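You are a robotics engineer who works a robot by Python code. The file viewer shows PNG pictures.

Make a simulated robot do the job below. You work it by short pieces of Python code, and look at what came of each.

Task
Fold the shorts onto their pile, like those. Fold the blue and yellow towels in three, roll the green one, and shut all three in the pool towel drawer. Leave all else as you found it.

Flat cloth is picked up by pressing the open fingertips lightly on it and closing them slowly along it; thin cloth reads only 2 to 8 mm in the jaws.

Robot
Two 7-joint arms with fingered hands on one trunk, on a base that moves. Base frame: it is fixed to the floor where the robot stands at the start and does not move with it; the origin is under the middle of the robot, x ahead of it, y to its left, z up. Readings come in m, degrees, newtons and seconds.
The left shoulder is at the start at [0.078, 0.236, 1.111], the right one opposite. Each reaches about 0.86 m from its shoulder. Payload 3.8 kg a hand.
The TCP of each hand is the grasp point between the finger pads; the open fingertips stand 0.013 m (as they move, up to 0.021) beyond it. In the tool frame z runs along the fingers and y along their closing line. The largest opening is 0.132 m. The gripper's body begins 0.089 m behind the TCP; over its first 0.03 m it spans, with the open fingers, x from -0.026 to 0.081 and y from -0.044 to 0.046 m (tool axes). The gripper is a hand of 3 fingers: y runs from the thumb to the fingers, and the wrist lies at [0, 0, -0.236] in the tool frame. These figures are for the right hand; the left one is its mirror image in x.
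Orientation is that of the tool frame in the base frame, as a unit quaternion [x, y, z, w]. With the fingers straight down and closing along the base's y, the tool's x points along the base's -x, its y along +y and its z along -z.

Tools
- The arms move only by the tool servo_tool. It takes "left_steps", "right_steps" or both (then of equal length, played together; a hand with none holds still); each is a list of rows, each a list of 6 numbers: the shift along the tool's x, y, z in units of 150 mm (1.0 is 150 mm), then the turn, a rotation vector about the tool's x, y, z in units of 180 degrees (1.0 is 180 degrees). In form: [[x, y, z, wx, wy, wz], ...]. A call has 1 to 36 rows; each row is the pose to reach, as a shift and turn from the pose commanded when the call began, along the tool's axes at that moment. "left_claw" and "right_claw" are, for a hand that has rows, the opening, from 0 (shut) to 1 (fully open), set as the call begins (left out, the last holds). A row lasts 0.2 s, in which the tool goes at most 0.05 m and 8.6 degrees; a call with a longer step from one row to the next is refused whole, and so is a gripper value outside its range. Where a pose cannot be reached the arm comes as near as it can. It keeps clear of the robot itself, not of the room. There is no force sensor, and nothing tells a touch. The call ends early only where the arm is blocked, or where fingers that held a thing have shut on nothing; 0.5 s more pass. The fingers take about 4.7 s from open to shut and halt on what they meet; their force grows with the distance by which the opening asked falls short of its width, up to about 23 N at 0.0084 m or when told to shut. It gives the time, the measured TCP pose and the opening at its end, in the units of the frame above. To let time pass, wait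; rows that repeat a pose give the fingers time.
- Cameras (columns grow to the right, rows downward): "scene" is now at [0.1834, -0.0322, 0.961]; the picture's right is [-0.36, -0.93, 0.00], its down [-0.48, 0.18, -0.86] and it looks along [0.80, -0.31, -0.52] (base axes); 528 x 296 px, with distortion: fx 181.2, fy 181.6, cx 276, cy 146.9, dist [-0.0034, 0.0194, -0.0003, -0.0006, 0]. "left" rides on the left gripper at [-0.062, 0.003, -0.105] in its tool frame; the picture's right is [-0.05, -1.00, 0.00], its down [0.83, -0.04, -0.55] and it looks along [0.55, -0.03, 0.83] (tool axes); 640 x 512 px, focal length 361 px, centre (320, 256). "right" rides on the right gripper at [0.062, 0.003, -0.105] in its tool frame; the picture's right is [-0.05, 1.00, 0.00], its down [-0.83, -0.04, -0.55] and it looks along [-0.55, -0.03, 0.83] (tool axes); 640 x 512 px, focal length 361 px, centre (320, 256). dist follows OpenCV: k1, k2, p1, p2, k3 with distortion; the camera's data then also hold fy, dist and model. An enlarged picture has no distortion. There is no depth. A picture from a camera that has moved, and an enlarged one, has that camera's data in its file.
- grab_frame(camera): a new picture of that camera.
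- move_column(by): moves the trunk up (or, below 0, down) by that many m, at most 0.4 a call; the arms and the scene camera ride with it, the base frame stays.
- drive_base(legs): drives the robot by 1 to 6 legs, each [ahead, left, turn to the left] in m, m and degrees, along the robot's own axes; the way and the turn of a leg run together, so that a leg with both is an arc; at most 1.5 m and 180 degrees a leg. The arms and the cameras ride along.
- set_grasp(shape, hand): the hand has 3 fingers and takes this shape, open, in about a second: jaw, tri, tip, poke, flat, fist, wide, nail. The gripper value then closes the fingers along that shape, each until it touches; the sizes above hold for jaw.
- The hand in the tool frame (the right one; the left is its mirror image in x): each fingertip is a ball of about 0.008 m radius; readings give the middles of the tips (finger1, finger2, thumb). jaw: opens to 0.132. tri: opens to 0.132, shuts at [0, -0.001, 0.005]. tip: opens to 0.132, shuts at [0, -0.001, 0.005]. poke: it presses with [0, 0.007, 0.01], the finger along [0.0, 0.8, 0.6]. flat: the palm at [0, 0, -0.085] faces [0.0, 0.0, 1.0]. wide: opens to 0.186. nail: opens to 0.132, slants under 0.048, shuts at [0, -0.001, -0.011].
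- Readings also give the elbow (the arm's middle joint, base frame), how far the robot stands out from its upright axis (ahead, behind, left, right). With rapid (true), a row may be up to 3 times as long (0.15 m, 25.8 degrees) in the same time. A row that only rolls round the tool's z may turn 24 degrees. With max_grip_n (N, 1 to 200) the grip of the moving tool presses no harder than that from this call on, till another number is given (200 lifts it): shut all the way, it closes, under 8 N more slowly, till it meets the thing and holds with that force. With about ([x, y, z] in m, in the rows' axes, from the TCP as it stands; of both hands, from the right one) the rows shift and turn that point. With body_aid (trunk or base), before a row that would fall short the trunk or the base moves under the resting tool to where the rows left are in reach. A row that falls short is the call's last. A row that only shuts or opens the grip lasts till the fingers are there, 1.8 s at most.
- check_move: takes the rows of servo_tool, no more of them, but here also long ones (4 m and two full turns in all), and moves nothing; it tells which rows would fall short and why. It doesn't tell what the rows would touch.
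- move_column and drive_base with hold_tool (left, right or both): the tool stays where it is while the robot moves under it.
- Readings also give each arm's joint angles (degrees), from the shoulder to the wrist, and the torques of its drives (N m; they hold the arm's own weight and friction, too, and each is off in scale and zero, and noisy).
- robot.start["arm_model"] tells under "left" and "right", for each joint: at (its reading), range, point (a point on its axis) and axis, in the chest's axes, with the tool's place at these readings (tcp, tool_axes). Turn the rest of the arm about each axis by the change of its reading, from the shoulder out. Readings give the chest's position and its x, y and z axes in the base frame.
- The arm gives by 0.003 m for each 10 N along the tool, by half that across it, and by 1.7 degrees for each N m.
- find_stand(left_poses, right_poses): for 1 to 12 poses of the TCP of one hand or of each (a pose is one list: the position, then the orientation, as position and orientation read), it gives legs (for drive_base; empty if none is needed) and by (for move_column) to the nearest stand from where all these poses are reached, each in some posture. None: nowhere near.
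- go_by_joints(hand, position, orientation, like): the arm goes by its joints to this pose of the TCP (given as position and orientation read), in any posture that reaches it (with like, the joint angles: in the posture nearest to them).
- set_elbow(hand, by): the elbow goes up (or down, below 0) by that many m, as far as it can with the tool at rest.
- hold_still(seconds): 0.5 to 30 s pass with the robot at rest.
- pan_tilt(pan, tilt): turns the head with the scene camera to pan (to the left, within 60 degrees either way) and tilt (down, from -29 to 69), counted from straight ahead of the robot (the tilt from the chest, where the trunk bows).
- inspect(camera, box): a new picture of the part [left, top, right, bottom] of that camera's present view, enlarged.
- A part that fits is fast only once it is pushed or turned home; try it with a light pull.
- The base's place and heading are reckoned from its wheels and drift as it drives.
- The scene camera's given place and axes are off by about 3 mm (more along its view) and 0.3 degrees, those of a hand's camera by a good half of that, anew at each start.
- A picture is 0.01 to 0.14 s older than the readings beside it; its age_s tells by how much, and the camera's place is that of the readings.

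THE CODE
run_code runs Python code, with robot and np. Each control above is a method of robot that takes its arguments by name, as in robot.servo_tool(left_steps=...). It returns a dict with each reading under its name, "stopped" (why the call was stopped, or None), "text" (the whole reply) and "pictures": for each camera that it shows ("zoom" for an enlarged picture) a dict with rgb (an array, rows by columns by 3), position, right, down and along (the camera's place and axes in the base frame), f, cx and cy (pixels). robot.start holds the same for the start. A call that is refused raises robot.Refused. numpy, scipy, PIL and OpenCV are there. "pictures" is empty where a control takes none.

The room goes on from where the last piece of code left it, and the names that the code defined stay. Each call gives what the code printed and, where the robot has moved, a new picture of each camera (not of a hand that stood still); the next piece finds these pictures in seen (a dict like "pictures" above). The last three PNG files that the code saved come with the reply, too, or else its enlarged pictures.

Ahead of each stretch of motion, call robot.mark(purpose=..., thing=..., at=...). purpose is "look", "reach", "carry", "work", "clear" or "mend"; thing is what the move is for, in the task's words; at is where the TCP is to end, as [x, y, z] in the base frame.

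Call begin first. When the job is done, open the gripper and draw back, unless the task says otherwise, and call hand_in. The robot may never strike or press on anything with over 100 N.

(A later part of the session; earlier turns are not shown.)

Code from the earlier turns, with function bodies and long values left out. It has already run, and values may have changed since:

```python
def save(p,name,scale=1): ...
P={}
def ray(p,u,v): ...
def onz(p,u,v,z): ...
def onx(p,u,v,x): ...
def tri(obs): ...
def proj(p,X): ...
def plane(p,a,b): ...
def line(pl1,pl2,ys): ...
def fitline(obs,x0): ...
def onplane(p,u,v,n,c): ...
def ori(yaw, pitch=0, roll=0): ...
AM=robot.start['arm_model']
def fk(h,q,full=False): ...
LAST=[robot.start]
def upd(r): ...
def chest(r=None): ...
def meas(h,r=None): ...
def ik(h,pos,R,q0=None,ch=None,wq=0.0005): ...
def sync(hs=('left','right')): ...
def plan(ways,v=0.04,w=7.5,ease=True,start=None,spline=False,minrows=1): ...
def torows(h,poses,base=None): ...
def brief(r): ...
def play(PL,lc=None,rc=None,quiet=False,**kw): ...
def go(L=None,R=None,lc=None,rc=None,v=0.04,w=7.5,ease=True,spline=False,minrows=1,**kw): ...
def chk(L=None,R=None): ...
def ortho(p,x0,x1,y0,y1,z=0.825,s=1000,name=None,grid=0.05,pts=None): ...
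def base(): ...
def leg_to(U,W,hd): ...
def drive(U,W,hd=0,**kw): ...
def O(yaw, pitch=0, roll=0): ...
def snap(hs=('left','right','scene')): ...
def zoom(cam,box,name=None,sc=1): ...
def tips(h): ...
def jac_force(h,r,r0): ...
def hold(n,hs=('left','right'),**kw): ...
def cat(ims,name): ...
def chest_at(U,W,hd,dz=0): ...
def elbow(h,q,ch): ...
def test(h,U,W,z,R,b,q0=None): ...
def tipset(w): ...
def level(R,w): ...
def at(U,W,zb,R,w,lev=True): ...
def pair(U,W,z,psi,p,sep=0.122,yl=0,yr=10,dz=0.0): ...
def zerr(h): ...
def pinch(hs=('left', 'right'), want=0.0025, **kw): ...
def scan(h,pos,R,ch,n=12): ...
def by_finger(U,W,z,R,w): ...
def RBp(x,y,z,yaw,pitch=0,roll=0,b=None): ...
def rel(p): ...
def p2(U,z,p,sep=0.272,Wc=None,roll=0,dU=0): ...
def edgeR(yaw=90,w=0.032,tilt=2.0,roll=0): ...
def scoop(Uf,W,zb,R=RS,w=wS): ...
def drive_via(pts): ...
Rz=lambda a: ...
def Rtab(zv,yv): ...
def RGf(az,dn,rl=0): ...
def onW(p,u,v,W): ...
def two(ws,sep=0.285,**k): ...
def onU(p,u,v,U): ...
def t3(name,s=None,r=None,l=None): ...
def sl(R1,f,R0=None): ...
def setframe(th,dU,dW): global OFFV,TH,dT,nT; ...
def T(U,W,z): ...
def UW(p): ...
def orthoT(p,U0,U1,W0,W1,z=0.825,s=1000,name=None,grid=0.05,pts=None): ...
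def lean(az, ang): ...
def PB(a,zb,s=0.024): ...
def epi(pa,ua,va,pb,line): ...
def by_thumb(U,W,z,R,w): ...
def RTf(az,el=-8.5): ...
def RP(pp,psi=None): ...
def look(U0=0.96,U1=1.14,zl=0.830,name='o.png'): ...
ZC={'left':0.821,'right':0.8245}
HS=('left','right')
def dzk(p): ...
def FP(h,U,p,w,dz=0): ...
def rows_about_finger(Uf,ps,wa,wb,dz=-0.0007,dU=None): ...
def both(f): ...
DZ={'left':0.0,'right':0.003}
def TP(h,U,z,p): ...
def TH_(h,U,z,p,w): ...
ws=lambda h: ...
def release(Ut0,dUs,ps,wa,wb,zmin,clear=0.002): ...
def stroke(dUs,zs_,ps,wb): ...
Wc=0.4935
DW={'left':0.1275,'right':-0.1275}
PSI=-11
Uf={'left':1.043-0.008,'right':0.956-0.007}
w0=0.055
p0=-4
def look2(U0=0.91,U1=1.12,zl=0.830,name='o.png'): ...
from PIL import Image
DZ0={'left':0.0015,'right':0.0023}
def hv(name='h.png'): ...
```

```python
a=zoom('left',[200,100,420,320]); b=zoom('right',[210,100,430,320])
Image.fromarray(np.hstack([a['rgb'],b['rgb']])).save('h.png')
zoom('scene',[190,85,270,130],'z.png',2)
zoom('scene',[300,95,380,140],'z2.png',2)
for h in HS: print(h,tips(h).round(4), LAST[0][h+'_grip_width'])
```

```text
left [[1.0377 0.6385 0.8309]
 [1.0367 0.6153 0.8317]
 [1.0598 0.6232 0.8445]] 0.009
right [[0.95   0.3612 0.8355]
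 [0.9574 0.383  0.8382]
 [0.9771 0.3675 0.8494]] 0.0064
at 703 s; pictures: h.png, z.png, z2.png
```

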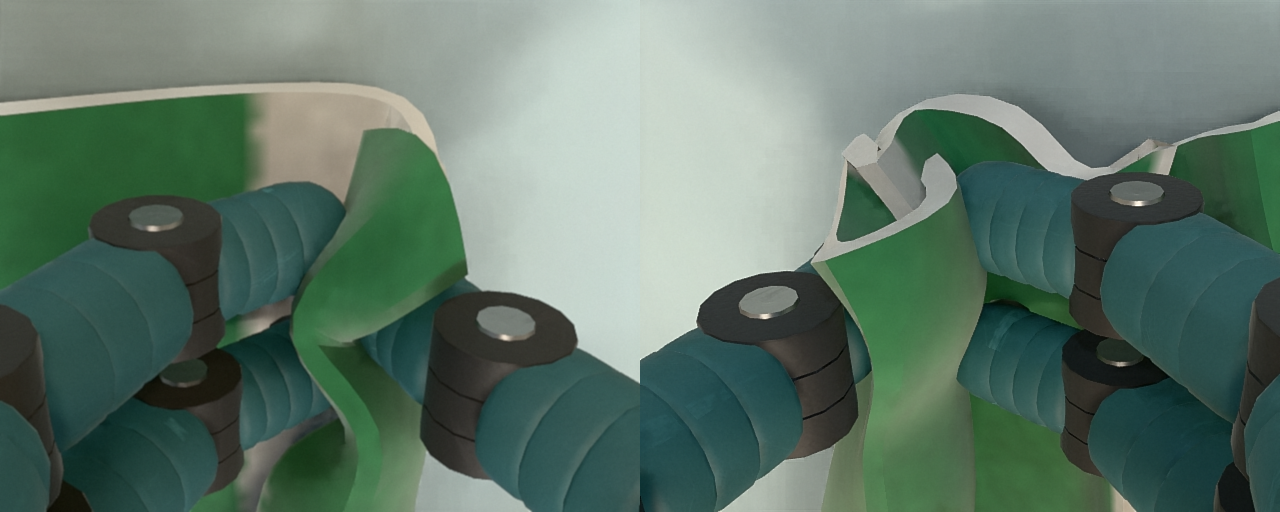

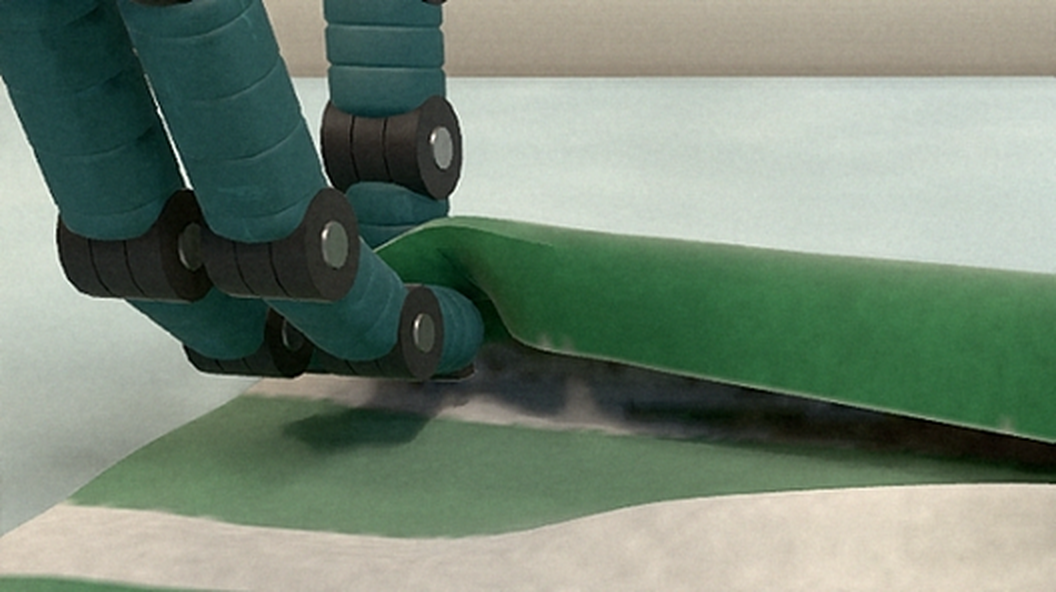

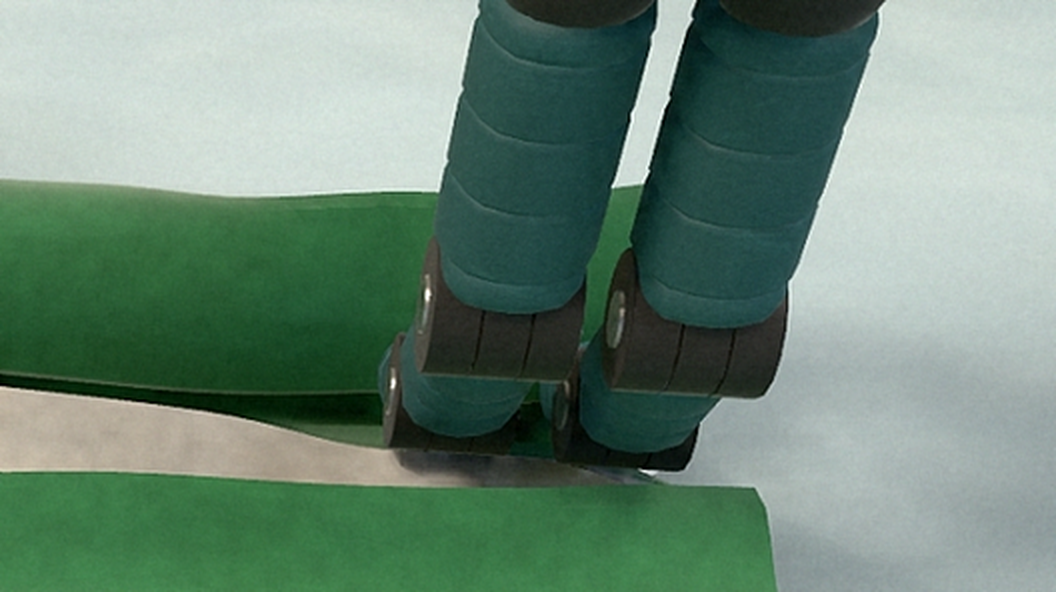

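```python
orthoT(P['scene'],0.62,1.15,0.25,0.78,z=0.824,s=1600,name='o.png',grid=0.05)
for h in HS: print(h,UW(meas(h)[0]))
PSI=0; Wc=0.500; DW={'left':0.1335,'right':-0.1335}
r=chk(L=[TP('left',1.098,0.853,30),TP('left',1.075,0.862,48),TP('left',1.052,0.851,60)],R=[TP('right',1.098,0.853,30),TP('right',1.075,0.862,48),TP('right',1.052,0.851,60)])
for h in HS:
    q=None
    for a in [(1.098,0.853,30),(1.075,0.862,48),(1.052,0.851,60)]:
        q,e=ik(h,*TP(h,*a),q0=q); print(h,a,q,e)
print(AM['left']['range'],AM['right']['range'])
```

```text
left [1.047  0.6251 0.8423]
right [0.9612 0.3702 0.847 ]
every row is in reach
left fingertips at the last pose, as now bent (base frame): [[1.115, 0.535, 0.842], [1.114, 0.511, 0.843], [1.122, 0.522, 0.858]]
right fingertips at the last pose, as now bent (base frame): [[1.072, 0.247, 0.847], [1.077, 0.271, 0.847], [1.085, 0.258, 0.864]]
left (1.098, 0.853, 30) [ 114.   54.  -98.   91. -111.   57.   73.] 0.0
left (1.075, 0.862, 48) [ 107.   59.  -95.  109. -145.   64.   97.] 0.0
left (1.052, 0.851, 60) [ 137.   37. -145.  116. -162.   62.  153.] 0.0009
right (1.098, 0.853, 30) [ 113.   52.  -96.   90.   69.  -59. -108.] 0.0
right (1.075, 0.862, 48) [107.  57. -93. 109.  36. -65. -84.] 0.0
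right (1.052, 0.851, 60) [100.  56. -95. 116.  14. -74. -72.] 0.0
[[-66.0, 170.0], [-23.0, 147.0], [-147.0, 147.0], [2.0, 144.0], [-164.0, 164.0], [-115.0, 115.0], [-172.0, 172.0]] [[-66.0, 170.0], [-23.0, 147.0], [-147.0, 147.0], [2.0, 144.0], [-164.0, 164.0], [-115.0, 115.0], [-172.0, 172.0]]
at 703 s; pictures: scene, o.png
```

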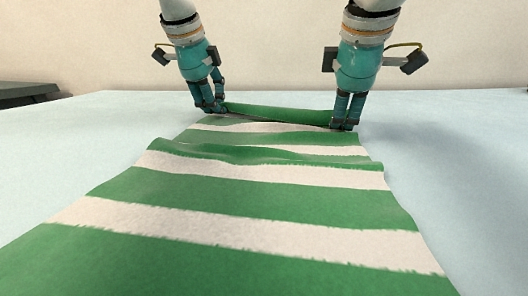

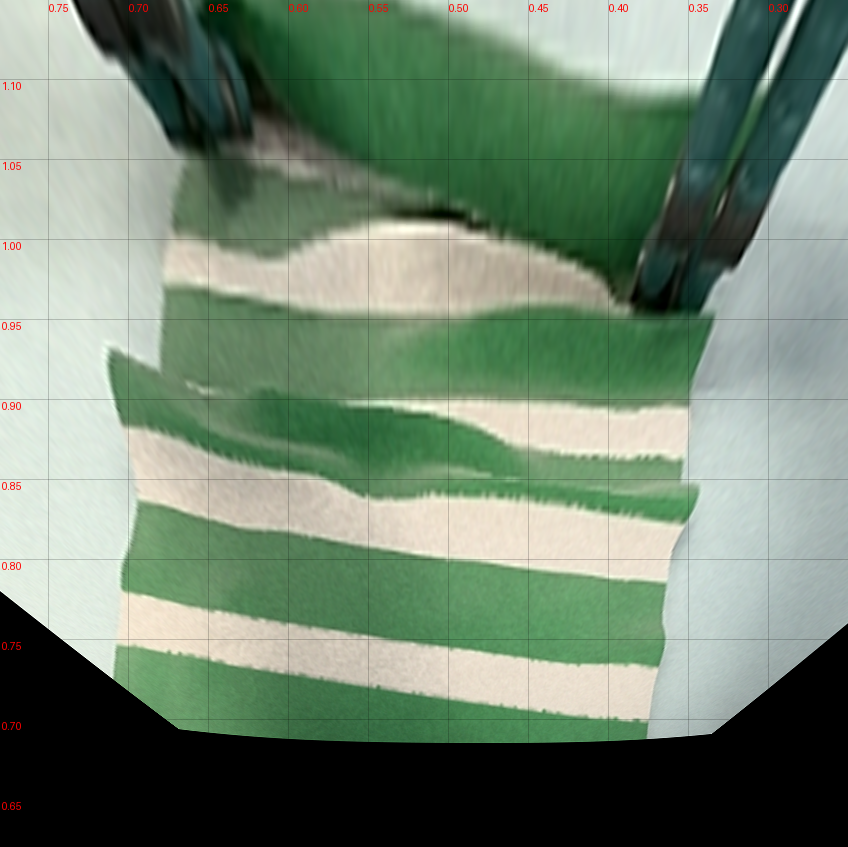

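```python
PSI=-4; Wc=0.508; SEP=0.268
def CP(h,Uc,z,p,out=0.0,psi=None,wc=None):
    psi=PSI if psi is None else psi; wc=Wc if wc is None else wc
    s=(SEP/2+out)*(1 if h=='left' else -1); a=np.radians(psi)
    return (T(Uc-s*np.sin(a),wc+s*np.cos(a),z+DZ[h]),RP(p,psi))
for h in HS:
    q=None
    for a in [(1.092,0.853,30),(1.07,0.862,48),(1.046,0.851,58)]:
        q,e=ik(h,*CP(h,*a),q0=q); print(h,a,q,e)
robot.mark(purpose='work',thing='green towel',at=[float(x) for x in CP('right',1.092,0.853,32)[0]])
ws={h:[CP(h,1.02,0.856,27,psi=-15,wc=0.499),CP(h,1.055,0.856,29,psi=-9.5,wc=0.503),CP(h,1.092,0.853,32)] for h in HS}
for h in HS: ws[h][0]=(ws[h][0][0],RP(27,-10)); ws[h][1]=(ws[h][1][0],RP(29,-7))
go(L=ws['left'],R=ws['right'],v=0.018,spline=True)
hv(); zoom('scene',[165,50,385,190],'z.png',2)
```

```text
left (1.092, 0.853, 30) [ 113.   56.  -97.   91. -110.   54.   67.] 0.0
left (1.07, 0.862, 48) [ 105.   62.  -93.  109. -145.   59.   91.] 0.0
left (1.046, 0.851, 58) [ 115.   59. -113.  116. -162.   63.  116.] 0.007
right (1.092, 0.853, 30) [ 114.   51.  -96.   93.   67.  -62. -100.] 0.0
right (1.07, 0.862, 48) [109.  54. -96. 110.  37. -71. -78.] 0.0
right (1.046, 0.851, 58) [104.  53. -98. 118.  19. -80. -67.] 0.0
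t 705.1 
 l p[1.1623, 0.5235, 0.8531] err(mm)[ 0.3 -0.4  0.1] 0.3deg w 0.0000 q[113, 56, -98, 92, -113, 53, 70] elb[0.9  0.8  1.16]
 r p[1.1034, 0.2624, 0.8564] err(mm)[ 0.3 -0.1  0.4] 0.3deg w 0.0000 q[114, 52, -97, 94, 64, -62, -97] elb[0.8  0.07 1.16]
 base [0.4829, 0.4818, -9.0] chest [0.5133, 0.4758, 1.1055] stopped: None
at 705 s; pictures: scene, right, left, h.png, z.png
```

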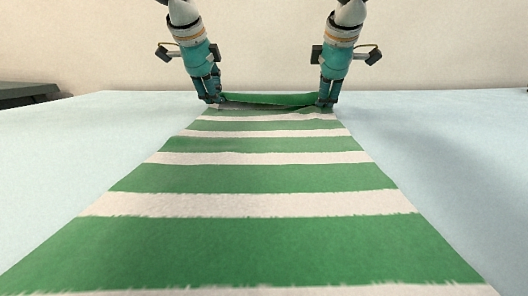

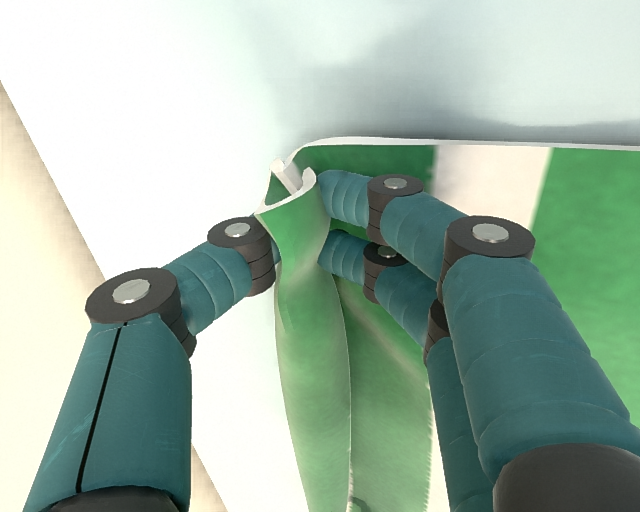

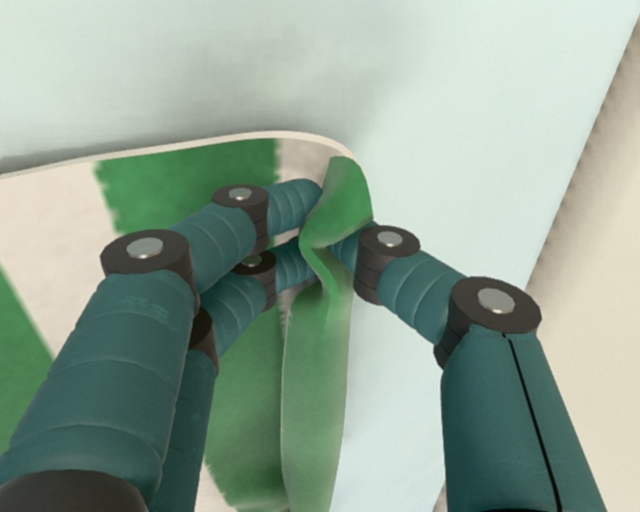

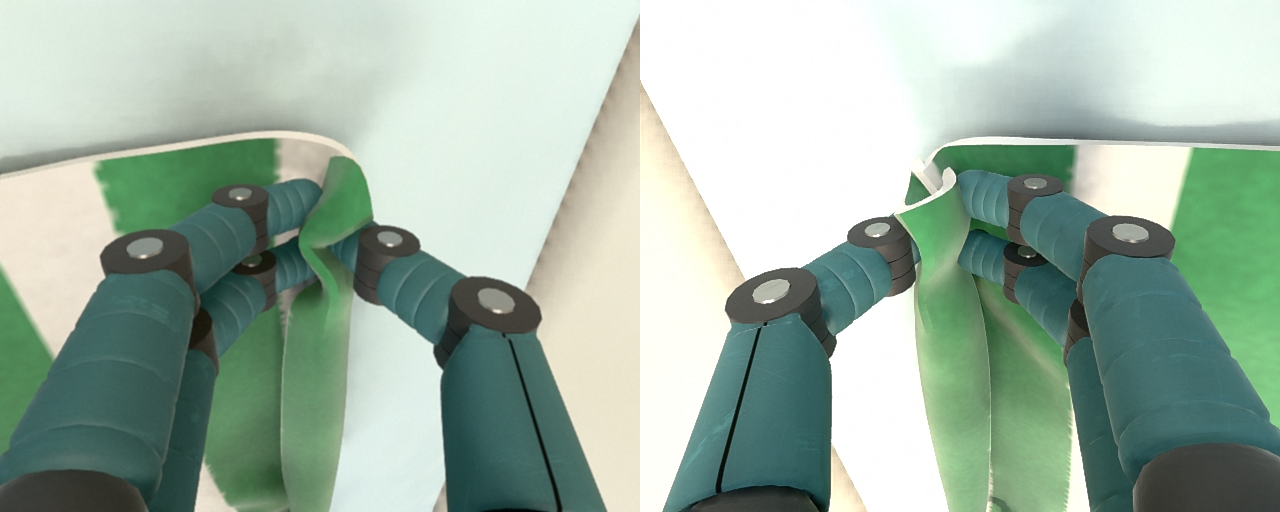

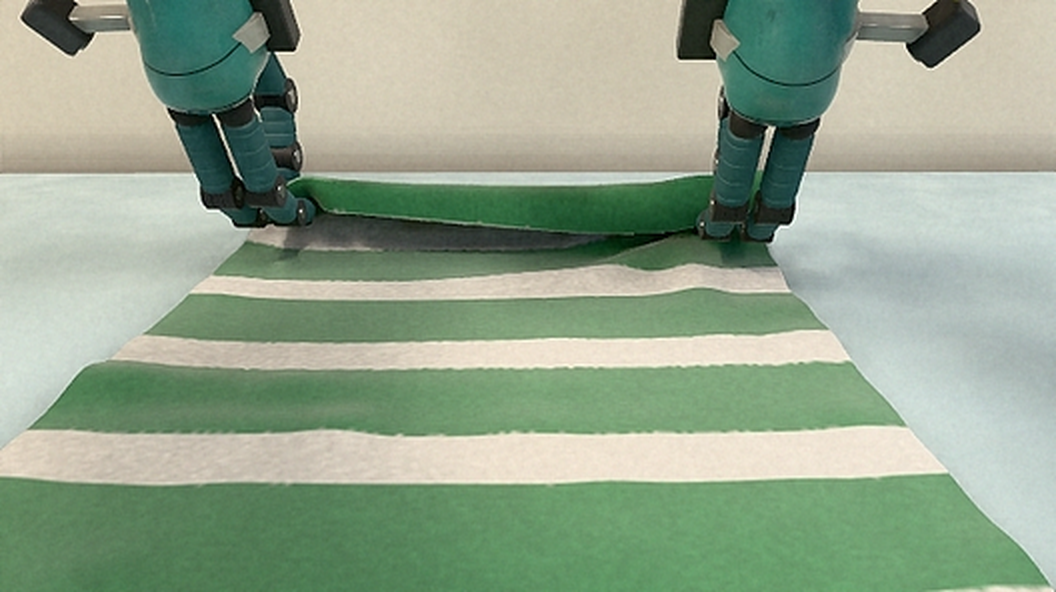

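```python
snap()
orthoT(P['scene'],0.62,1.15,0.25,0.78,z=0.824,s=1600,name='o.png',grid=0.05)
for h in HS: print(h,UW(meas(h)[0]),tips(h).round(4))
for psi in(-4,0,4):
  for p in (50,54,58):
    q=None
    for a in [(1.075,0.86,42),(1.042,0.851,p)]:
        q,e=ik('left',T(a[0],0.6415,a[1]),RP(a[2],psi),q0=q)
    print(psi,p,q,e)
```

```text
left [1.1017 0.6413 0.8531] [[1.1003 0.6537 0.8463]
 [1.0999 0.6297 0.8454]
 [1.1134 0.6408 0.8551]]
right [1.083  0.3743 0.8564] [[1.0804 0.3628 0.8494]
 [1.0835 0.3862 0.8501]
 [1.0984 0.3726 0.8589]]
-4 50 [ 104.   63.  -96.  118. -153.   64.   99.] 0.0
-4 54 [ 101.   63.  -95.  119. -160.   66.  102.] 0.0
-4 58 [ 118.   58. -118.  119. -162.   64.  120.] 0.0084
0 50 [ 105.   61.  -96.  117. -152.   68.  103.] 0.0
0 54 [ 103.   61.  -96.  118. -159.   71.  106.] 0.0
0 58 [ 133.   45. -139.  118. -162.   63.  144.] 0.0004
4 50 [ 107.   59.  -98.  116. -150.   72.  107.] 0.0
4 54 [ 105.   58.  -98.  118. -157.   74.  110.] 0.0
4 58 [ 106.   57. -103.  118. -162.   76.  115.] 0.0
at 705 s; pictures: o.png
```

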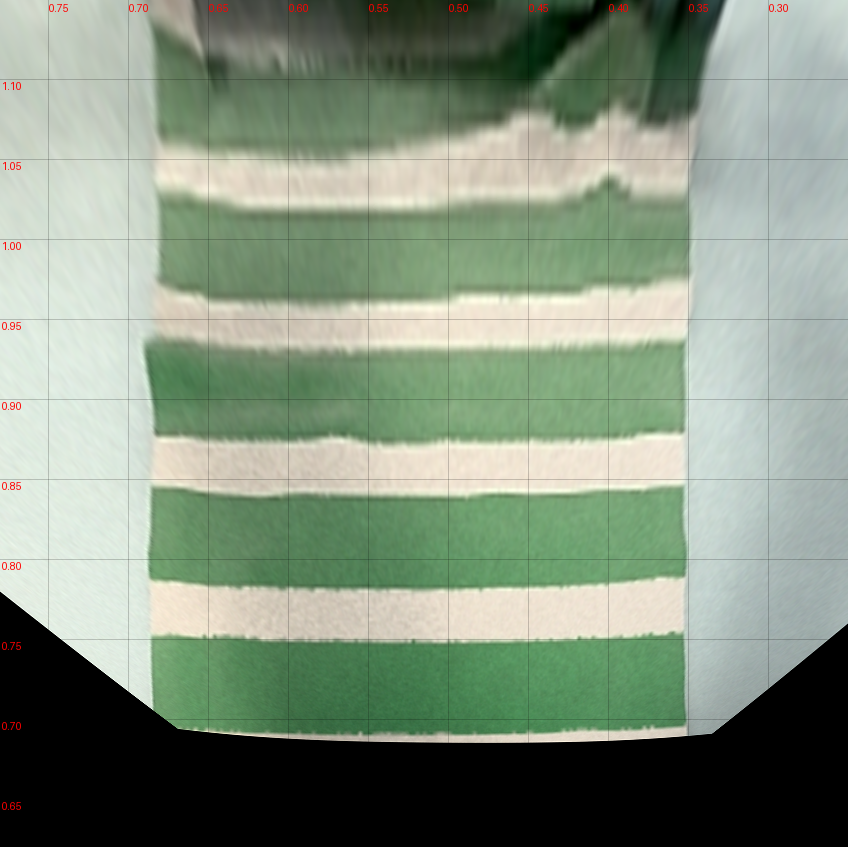

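```python
Wc=0.510
robot.mark(purpose='work',thing='green towel',at=[float(x) for x in CP('right',1.048,0.851,55,psi=3)[0]])
ws={h:[CP(h,1.080,0.866,42,psi=-2),CP(h,1.060,0.863,51,psi=1),CP(h,1.048,0.851,55,psi=3)] for h in HS}
go(L=ws['left'],R=ws['right'],v=0.012,w=5,spline=True)
hv(); zoom('scene',[165,50,385,190],'z.png',2)
for h in HS: print(h,UW(meas(h)[0]),tips(h).round(4))
```

```text
t 707.0 
 l p[1.1028, 0.5356, 0.8505] err(mm)[ 0.2  0.4 -0.5] 0.3deg w 0.0000 q[106, 59, -100, 118, -159, 74, 111] elb[0.9  0.82 1.12]
 r p[1.0767, 0.2683, 0.8535] err(mm)[ 0.7 -0.2 -0.5] 0.1deg w 0.0000 q[107, 56, -100, 115, 22, -67, -73] elb[0.78 0.04 1.12]
 base [0.4829, 0.4818, -9.0] chest [0.5138, 0.4758, 1.1052] stopped: None
left [1.0411 0.6442 0.8505] [[1.041  0.6566 0.8433]
 [1.0438 0.6327 0.843 ]
 [1.051  0.6451 0.8569]]
right [1.0557 0.3761 0.8535] [[1.0567 0.3651 0.848 ]
 [1.058  0.3874 0.8483]
 [1.0698 0.3769 0.8629]]
at 707 s; pictures: scene, right, left, h.png, z.png
```

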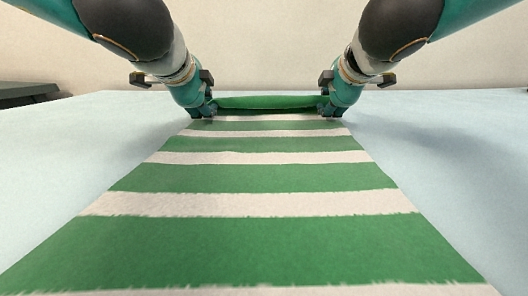

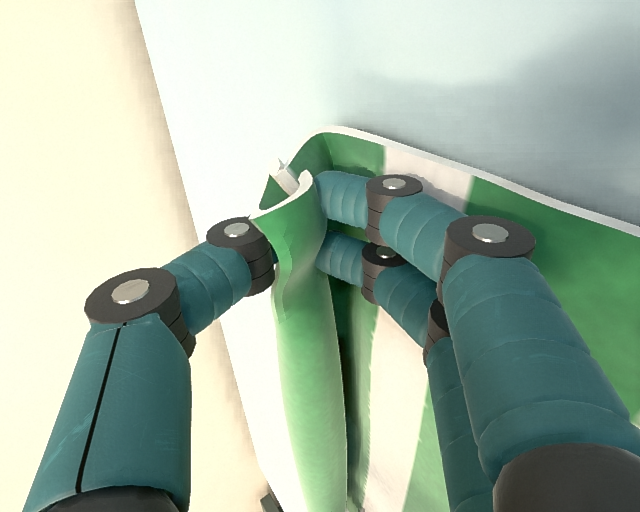

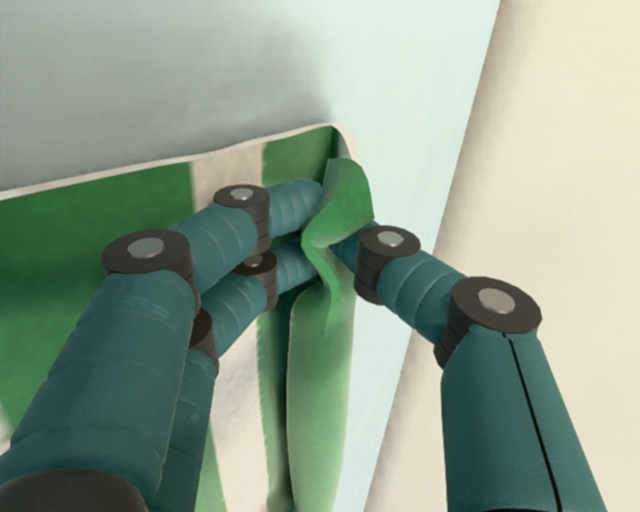

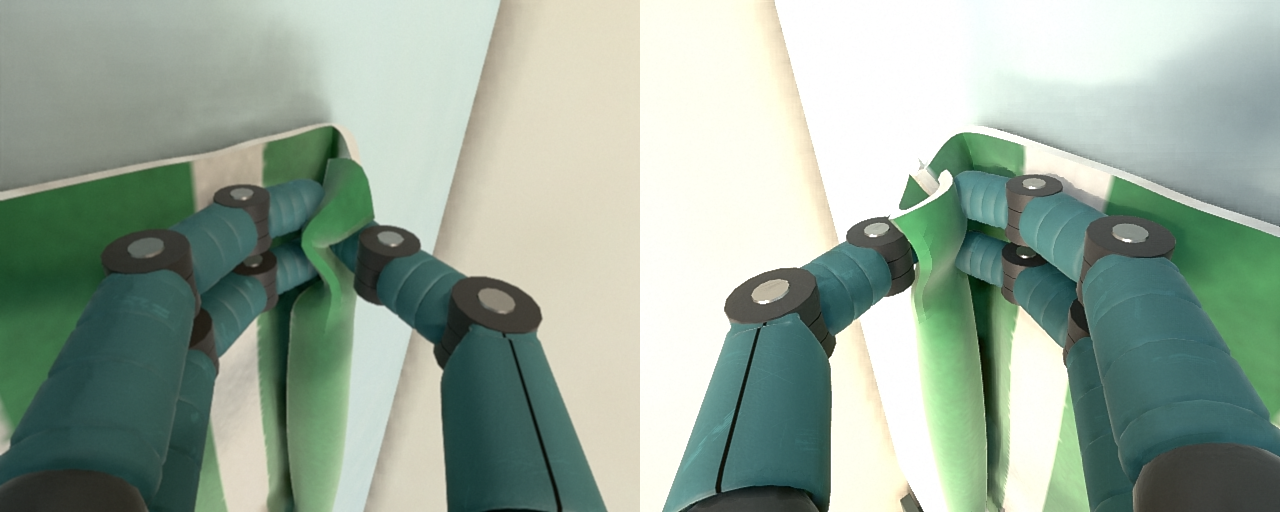

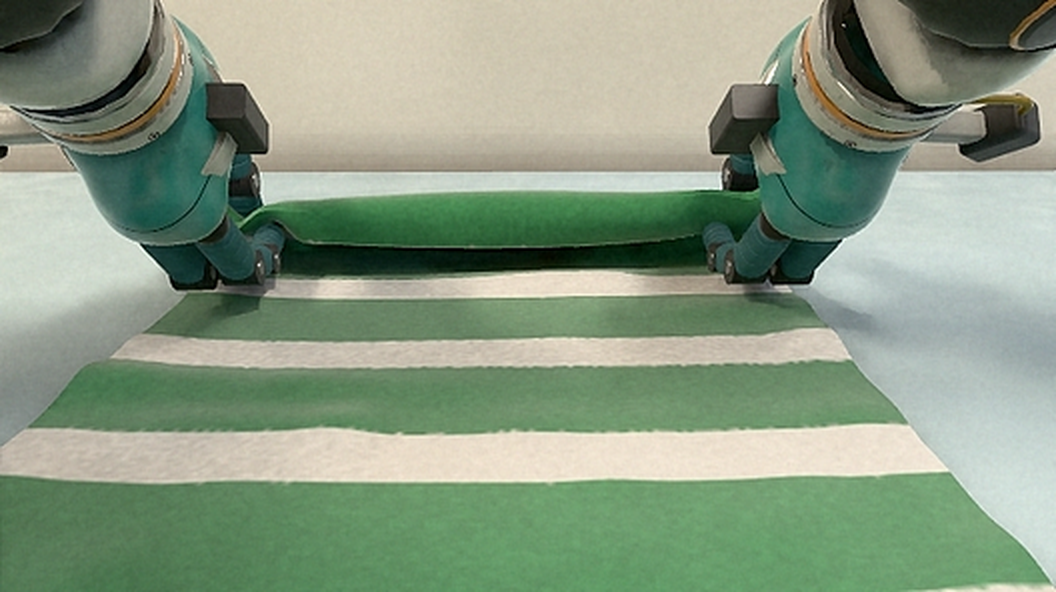

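```python
robot.mark(purpose='work',thing='green towel',at=[float(x) for x in CP('right',1.041,0.8465,55,psi=3)[0]])
go(L=CP('left',1.041,0.8465,55,psi=3),R=CP('right',1.041,0.8465,55,psi=3),v=0.006,quiet=True)
print({h:round(zerr(h)*1000,1) for h in HS})
robot.mark(purpose='clear',thing='green towel',at=[float(x) for x in CP('right',1.043,0.854,55,out=0.065,psi=3)[0]])
rows=[(1.041,0.8475,0),(1.042,0.8505,0),(1.043,0.853,0.001),(1.043,0.854,0.006),(1.043,0.854,0.018),(1.043,0.854,0.034),(1.043,0.854,0.050),(1.043,0.854,0.061),(1.043,0.854,0.065)]
PL={h:[CP(h,u,z,55,out=o,psi=3) for u,z,o in rows] for h in HS}
r=chk(L=PL['left'],R=PL['right'])
if 'every row' in r['text']:
    play(PL,lc=0.018/0.132,rc=0.018/0.132)
    hv(); zoom('scene',[165,50,385,190],'z.png',2)
```

```text
{'left': np.float64(-0.4), 'right': np.float64(0.7)}
every row is in reach
left fingertips at the last pose, as now bent (base frame): [[1.106, 0.612, 0.846], [1.105, 0.588, 0.846], [1.115, 0.599, 0.86]]
right fingertips at the last pose, as now bent (base frame): [[1.065, 0.193, 0.852], [1.069, 0.216, 0.852], [1.079, 0.203, 0.867]]
t 710.2 
 l p[1.1049, 0.6004, 0.8532] err(mm)[ 0.8 -0.2 -0.8] 0.2deg w 0.0177 q[104, 70, -102, 123, -163, 67, 110] elb[0.87 0.88 1.14]
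 r p[1.0651, 0.2047, 0.8567] err(mm)[ 0.5  0.1 -0.3] 0.1deg w 0.0174 q[106, 67, -102, 118, 19, -60, -74] elb[ 0.74 -0.    1.14]
 base [0.4829, 0.4818, -9.0] chest [0.5136, 0.4759, 1.1055] stopped: None
at 710 s; pictures: scene, right, left, h.png, z.png
```

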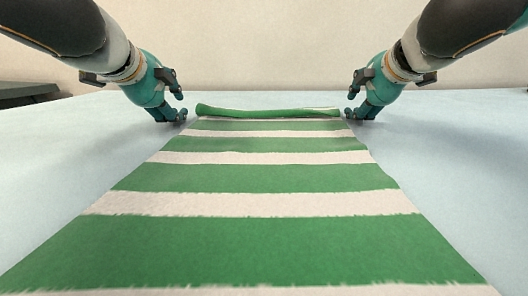

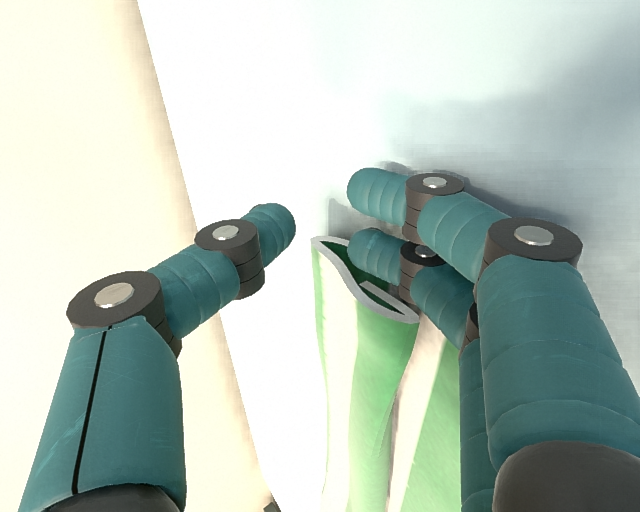

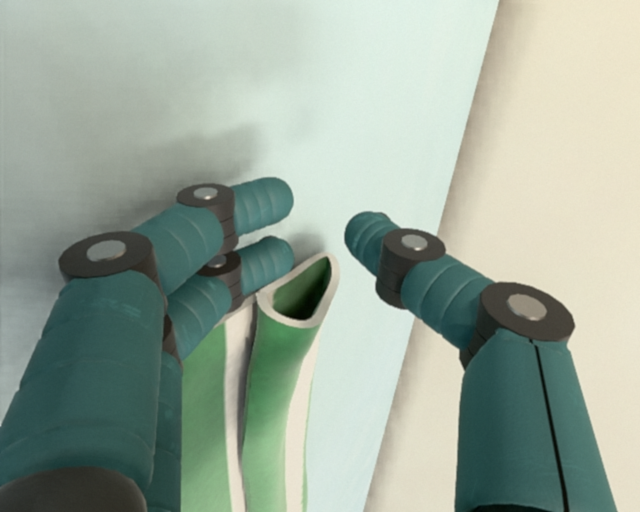

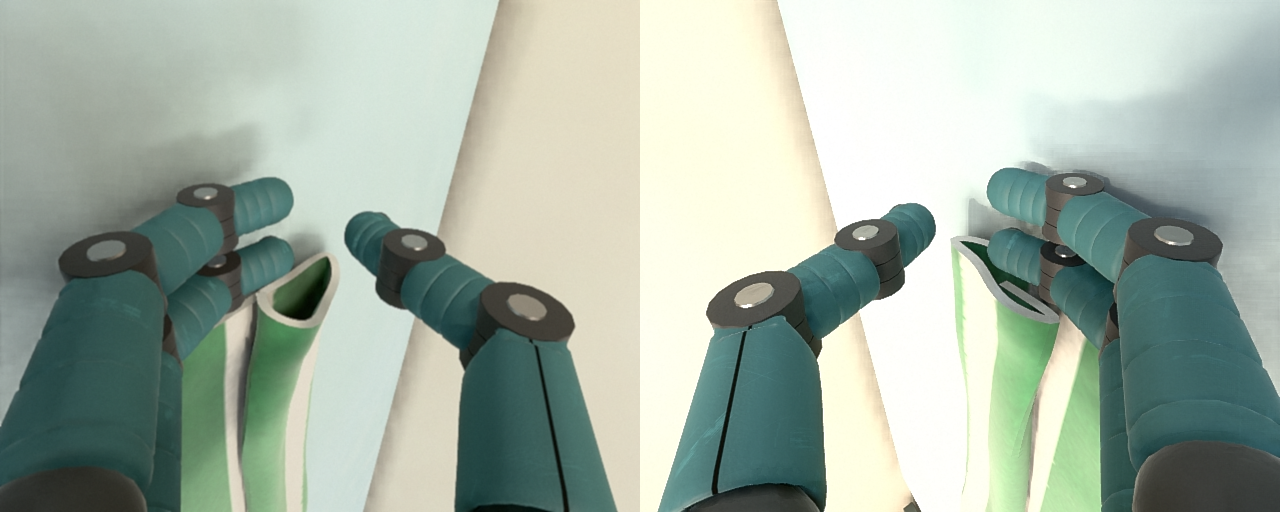

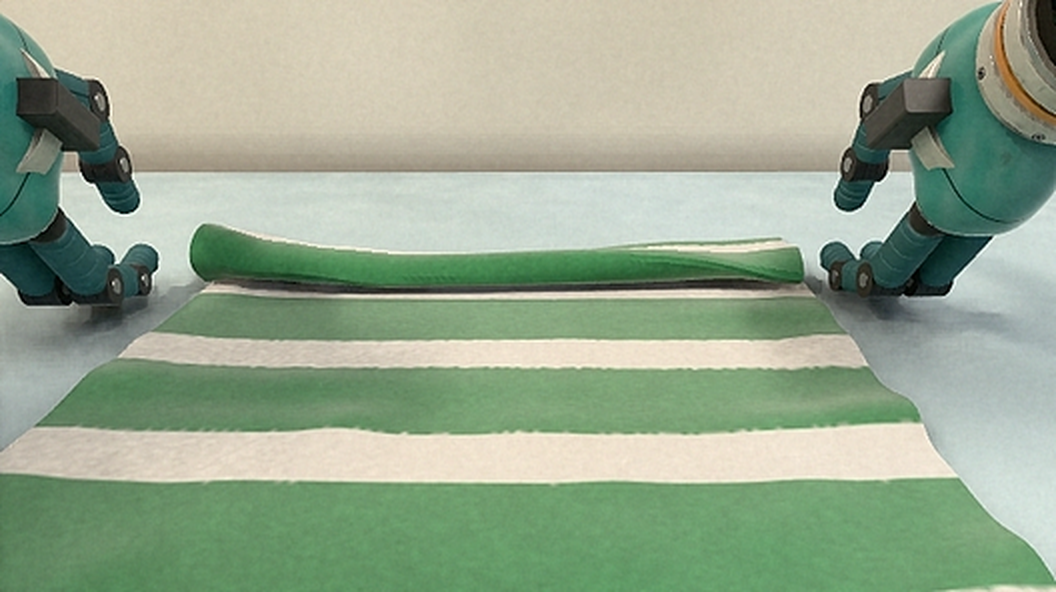

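```python
from PIL import ImageDraw
import cv2
def prof(p,W,U0,U1,z0=0.80,z1=0.90,s=5000,grid=0.01):
    nu=int((U1-U0)*s); nz=int((z1-z0)*s)
    uu,zz=np.meshgrid(U0+np.arange(nu)/s,z1-np.arange(nz)/s)
    o=T(0,W,0); eu=T(1,W,0)-o
    X=o+uu[...,None]*eu+zz[...,None]*np.array([0,0,1.0])
    d=X-np.array(p['position'])
    zc=d@np.array(p['along']); x=d@np.array(p['right'])/zc*p['f']+p['cx']; y=d@np.array(p['down'])/zc*p['f']+p['cy']
    im=Image.fromarray(cv2.remap(p['rgb'],x.astype('f4'),y.astype('f4'),cv2.INTER_CUBIC))
    D=ImageDraw.Draw(im,'RGBA')
    for u in np.arange(np.ceil(U0/grid)*grid,U1,grid):
        D.line([((u-U0)*s,0),((u-U0)*s,nz)],fill=(0,0,0,50)); D.text(((u-U0)*s+2,2),'%.2f'%u,fill=(255,0,0,255))
    for z in np.arange(np.ceil(z0/grid)*grid,z1,grid):
        D.line([(0,(z1-z)*s),(nu,(z1-z)*s)],fill=(0,0,0,50)); D.text((2,(z1-z)*s+2),'%.2f'%z,fill=(255,0,0,255))
    return im
def ends(WL,WR,U0=0.98,U1=1.12,z1=0.90,name='o.png'):
    cat([prof(P['left'],WL,U0,U1,z1=z1),prof(P['right'],WR,U0,U1,z1=z1)],name)
ends(0.682,0.350)
a=zoom('left',[200,200,400,360]); b=zoom('right',[270,190,470,350])
Image.fromarray(np.hstack([a['rgb'],b['rgb']])).save('h.png')
# stereo of some features
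zs=zoom('scene',[185,85,365,135],'z.png',2)
for h in HS: print(h,UW(P[h]['position']))
```

```text
left [0.9422 0.7651 0.9121]
right [0.9695 0.2442 0.9145]
at 710 s; pictures: o.png, h.png, z.png
```

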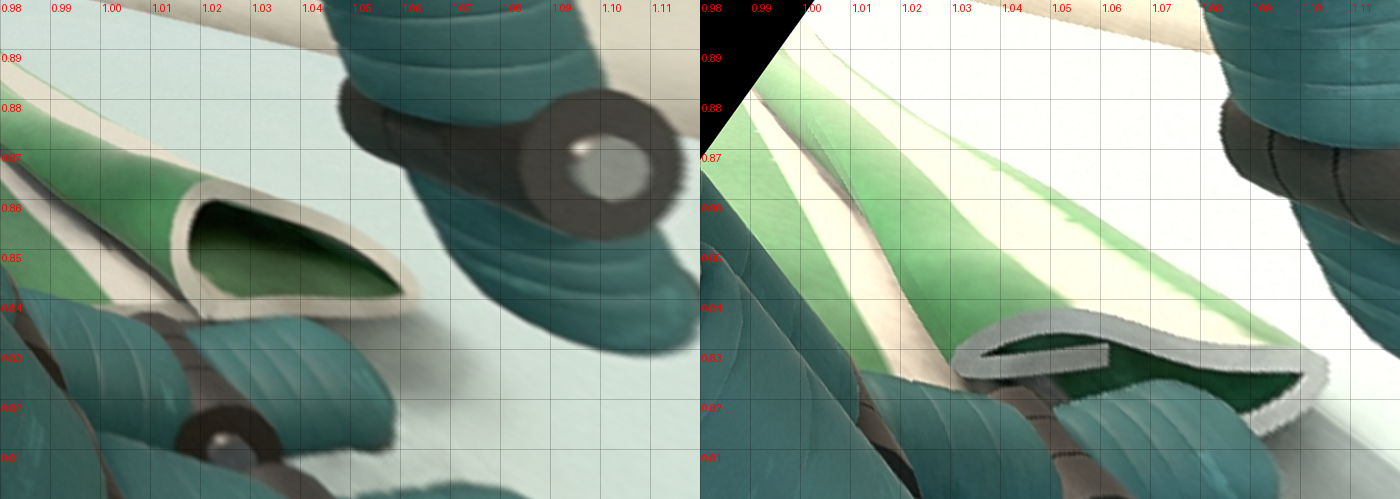

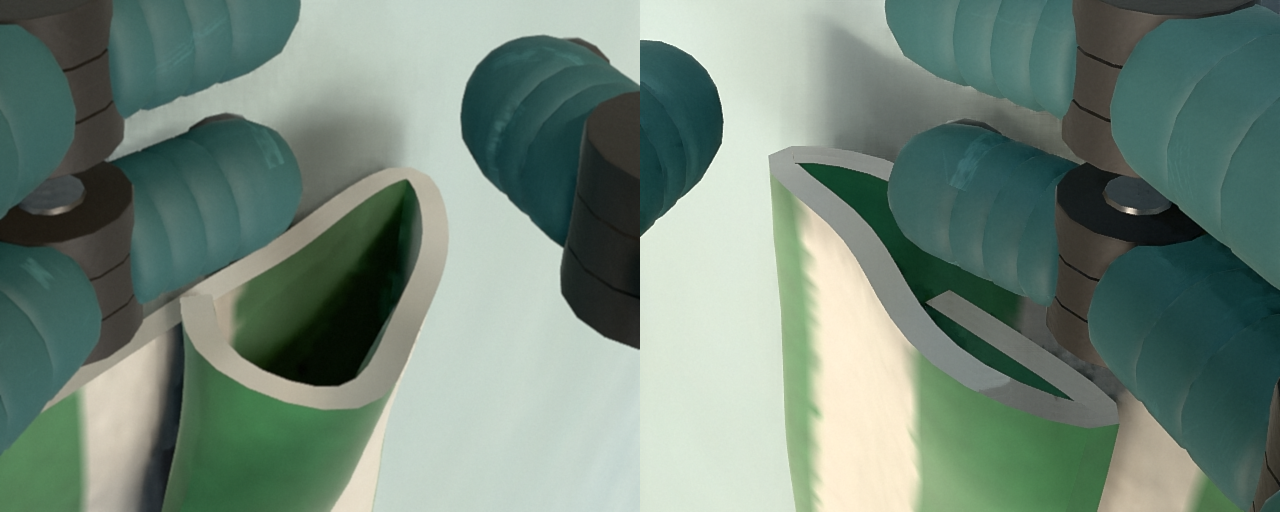

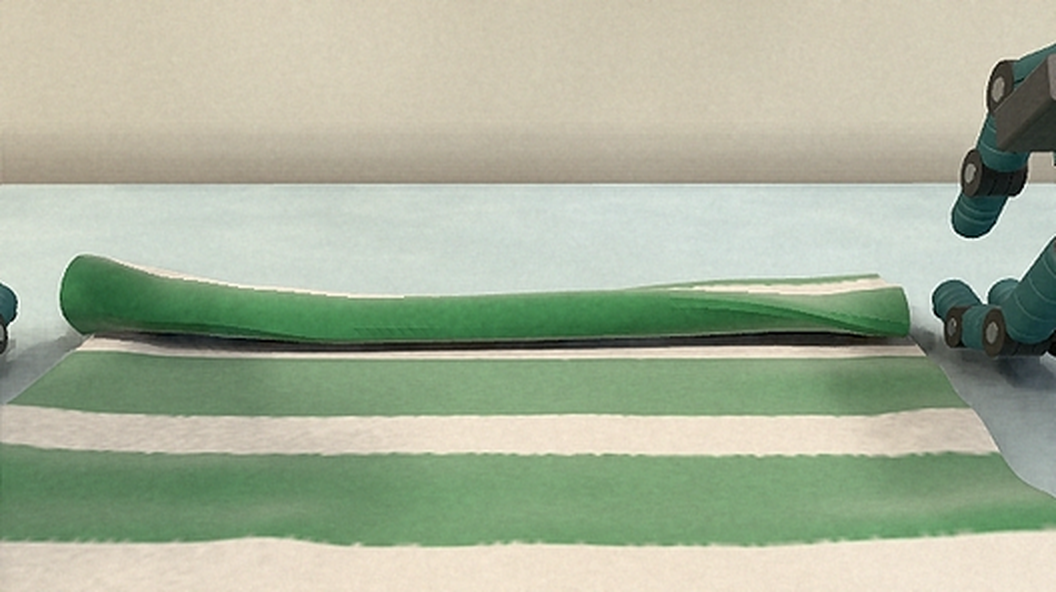

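```python
def tool_pt(h,u,v,xpl):
    o,d=ray(P[h],u,v); p,R=meas(h); o=R.inv().apply(o-p); d=R.inv().apply(d); t=(xpl-o[0])/d[0]; return (o+d*t).round(4)
for xp in (0.020,0.022,0.024):
    print(xp,'small',tool_pt('right',434,182,xp),'big',tool_pt('right',534,236,xp),'| inner small',tool_pt('right',424,251,xp-0.024))
for xp in (0.008,0.010,0.012): print('thumb',xp,tool_pt('right',226,233,xp),tool_pt('right',113,294,xp))
print('tips',LAST[0]['right_fingertips'])
print('big rim',tool_pt('right',485,238,0.022),tool_pt('right',582,240,0.022),'small rim',tool_pt('right',406,184,0.022),tool_pt('right',463,184,0.022))
ends(0.666,0.336)
for U in (1.09,1.0,0.95,0.9,0.85,0.8):
    s=''
    for h in HS:
        ok=[]
        for rng in (range(20,-70,-5),range(25,100,5)):
            q=[113,56,-98,92,-100,60,60] if h=='left' else [114,52,-97,94,64,-62,-97]; last=None
            for p_ in rng:
                q,e=ik(h,*CP(h,U,0.845,p_,psi=0,wc=0.5),q0=q)
                if e>0.001: break
                last=p_
            ok.append(last)
        s+=' %s %s'%(h,ok)
    print(U,s)
```

```text
0.02 small [ 0.02    0.0347 -0.0042] big [ 0.02    0.0479 -0.0367] | inner small [-0.004   0.0342 -0.0047]
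0.022 small [ 0.022   0.0332 -0.0089] big [ 0.022   0.0458 -0.0399] | inner small [-0.002   0.0332 -0.0077]
0.024 small [ 0.024   0.0317 -0.0136] big [ 0.024   0.0437 -0.0431] | inner small [ 0.      0.0323 -0.0107]
thumb 0.008 [ 0.008  -0.029  -0.0076] [ 0.008  -0.0513 -0.0356]
thumb 0.01 [ 0.01   -0.0279 -0.0111] [ 0.01   -0.0493 -0.0382]
thumb 0.012 [ 0.012  -0.0267 -0.0147] [ 0.012  -0.0473 -0.0407]
tips [[0.0118, 0.017, 0.005], [-0.0124, 0.0173, 0.0048], [-0.0007, -0.017, 0.0034]]
big rim [ 0.022   0.0357 -0.0398] [ 0.022   0.0543 -0.0423] small rim [ 0.022   0.0253 -0.0093] [ 0.022   0.0405 -0.0113]
1.09  left [-5, 60] right [-5, 95]
1.0  left [-30, 55] right [-30, 95]
0.95  left [-45, 55] right [-40, 95]
0.9  left [-55, 60] right [-55, 75]
0.85  left [-65, 25] right [-65, 25]
0.8  left [None, None] right [None, None]
at 710 s; pictures: o.png
```

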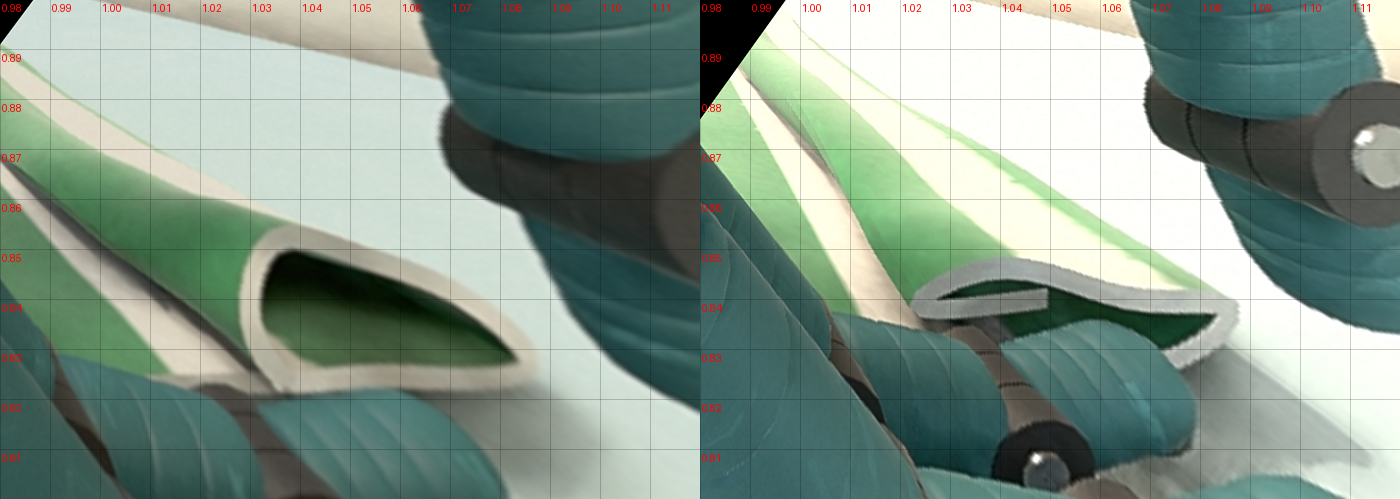

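```python
PSI=0; Wc=0.501; SEP=0.274
PREV={h:P[h] for h in HS}
def SIDE(h): return 1 if h=='left' else -1
ZT={'left':0.8275,'right':0.831}   # thumb centre just over the bare table
def TH_(h,Ut,zt,p,w,out=0.0):
    return by_thumb(Ut,Wc+SIDE(h)*(SEP/2+out),zt+(ZT[h]-ZT['left']),RP(p),w)
Ut={'left':1.103,'right':1.101}; w0=0.076; p0=-7
robot.mark(purpose='reach',thing='green towel',at=[float(x) for x in TH_('right',Ut['right'],0.8275,p0,w0)[0]])
ws={h:[CP(h,1.05,0.860,28,out=0.06),TH_(h,Ut[h],0.836,p0,w0,out=0.055)] for h in HS}
r=chk(L=ws['left']+[TH_('left',Ut['left'],0.8275,p0,w0)],R=ws['right']+[TH_('right',Ut['right'],0.8275,p0,w0)])
if 'every row' in r['text']:
    go(L=ws['left'],R=ws['right'],lc=w0/0.132,rc=w0/0.132,spline=True,w=7)
    hv(); ends(0.666,0.336)
    for h in HS: print(h,tips(h).round(4))
```

```text
every row is in reach
left fingertips at the last pose, as now bent (base frame): [[1.102, 0.541, 0.834], [1.099, 0.518, 0.834], [1.135, 0.524, 0.831]]
right fingertips at the last pose, as now bent (base frame): [[1.055, 0.247, 0.838], [1.059, 0.271, 0.838], [1.092, 0.254, 0.835]]
t 712.9 
 l p[1.1259, 0.5814, 0.846] err(mm)[ 0.2 -0.   0.3] 0.2deg w 0.0751 q[113, 47, -97, 57, -69, 82, 32] elb[0.92 0.75 1.14]
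 r p[1.0661, 0.2029, 0.8496] err(mm)[0.4 0.8 0.4] 0.1deg w 0.0768 q[114, 45, -98, 57, 112, -82, -148] elb[0.82 0.1  1.14]
 base [0.4828, 0.4818, -9.0] chest [0.5136, 0.476, 1.1054] stopped: None
left [[1.0097 0.705  0.8466]
 [1.0111 0.6812 0.8462]
 [1.1033 0.693  0.8359]]
right [[1.0083 0.2979 0.8492]
 [1.0089 0.3221 0.8485]
 [1.1017 0.3099 0.8402]]
at 713 s; pictures: scene, right, left, h.png, o.png
```

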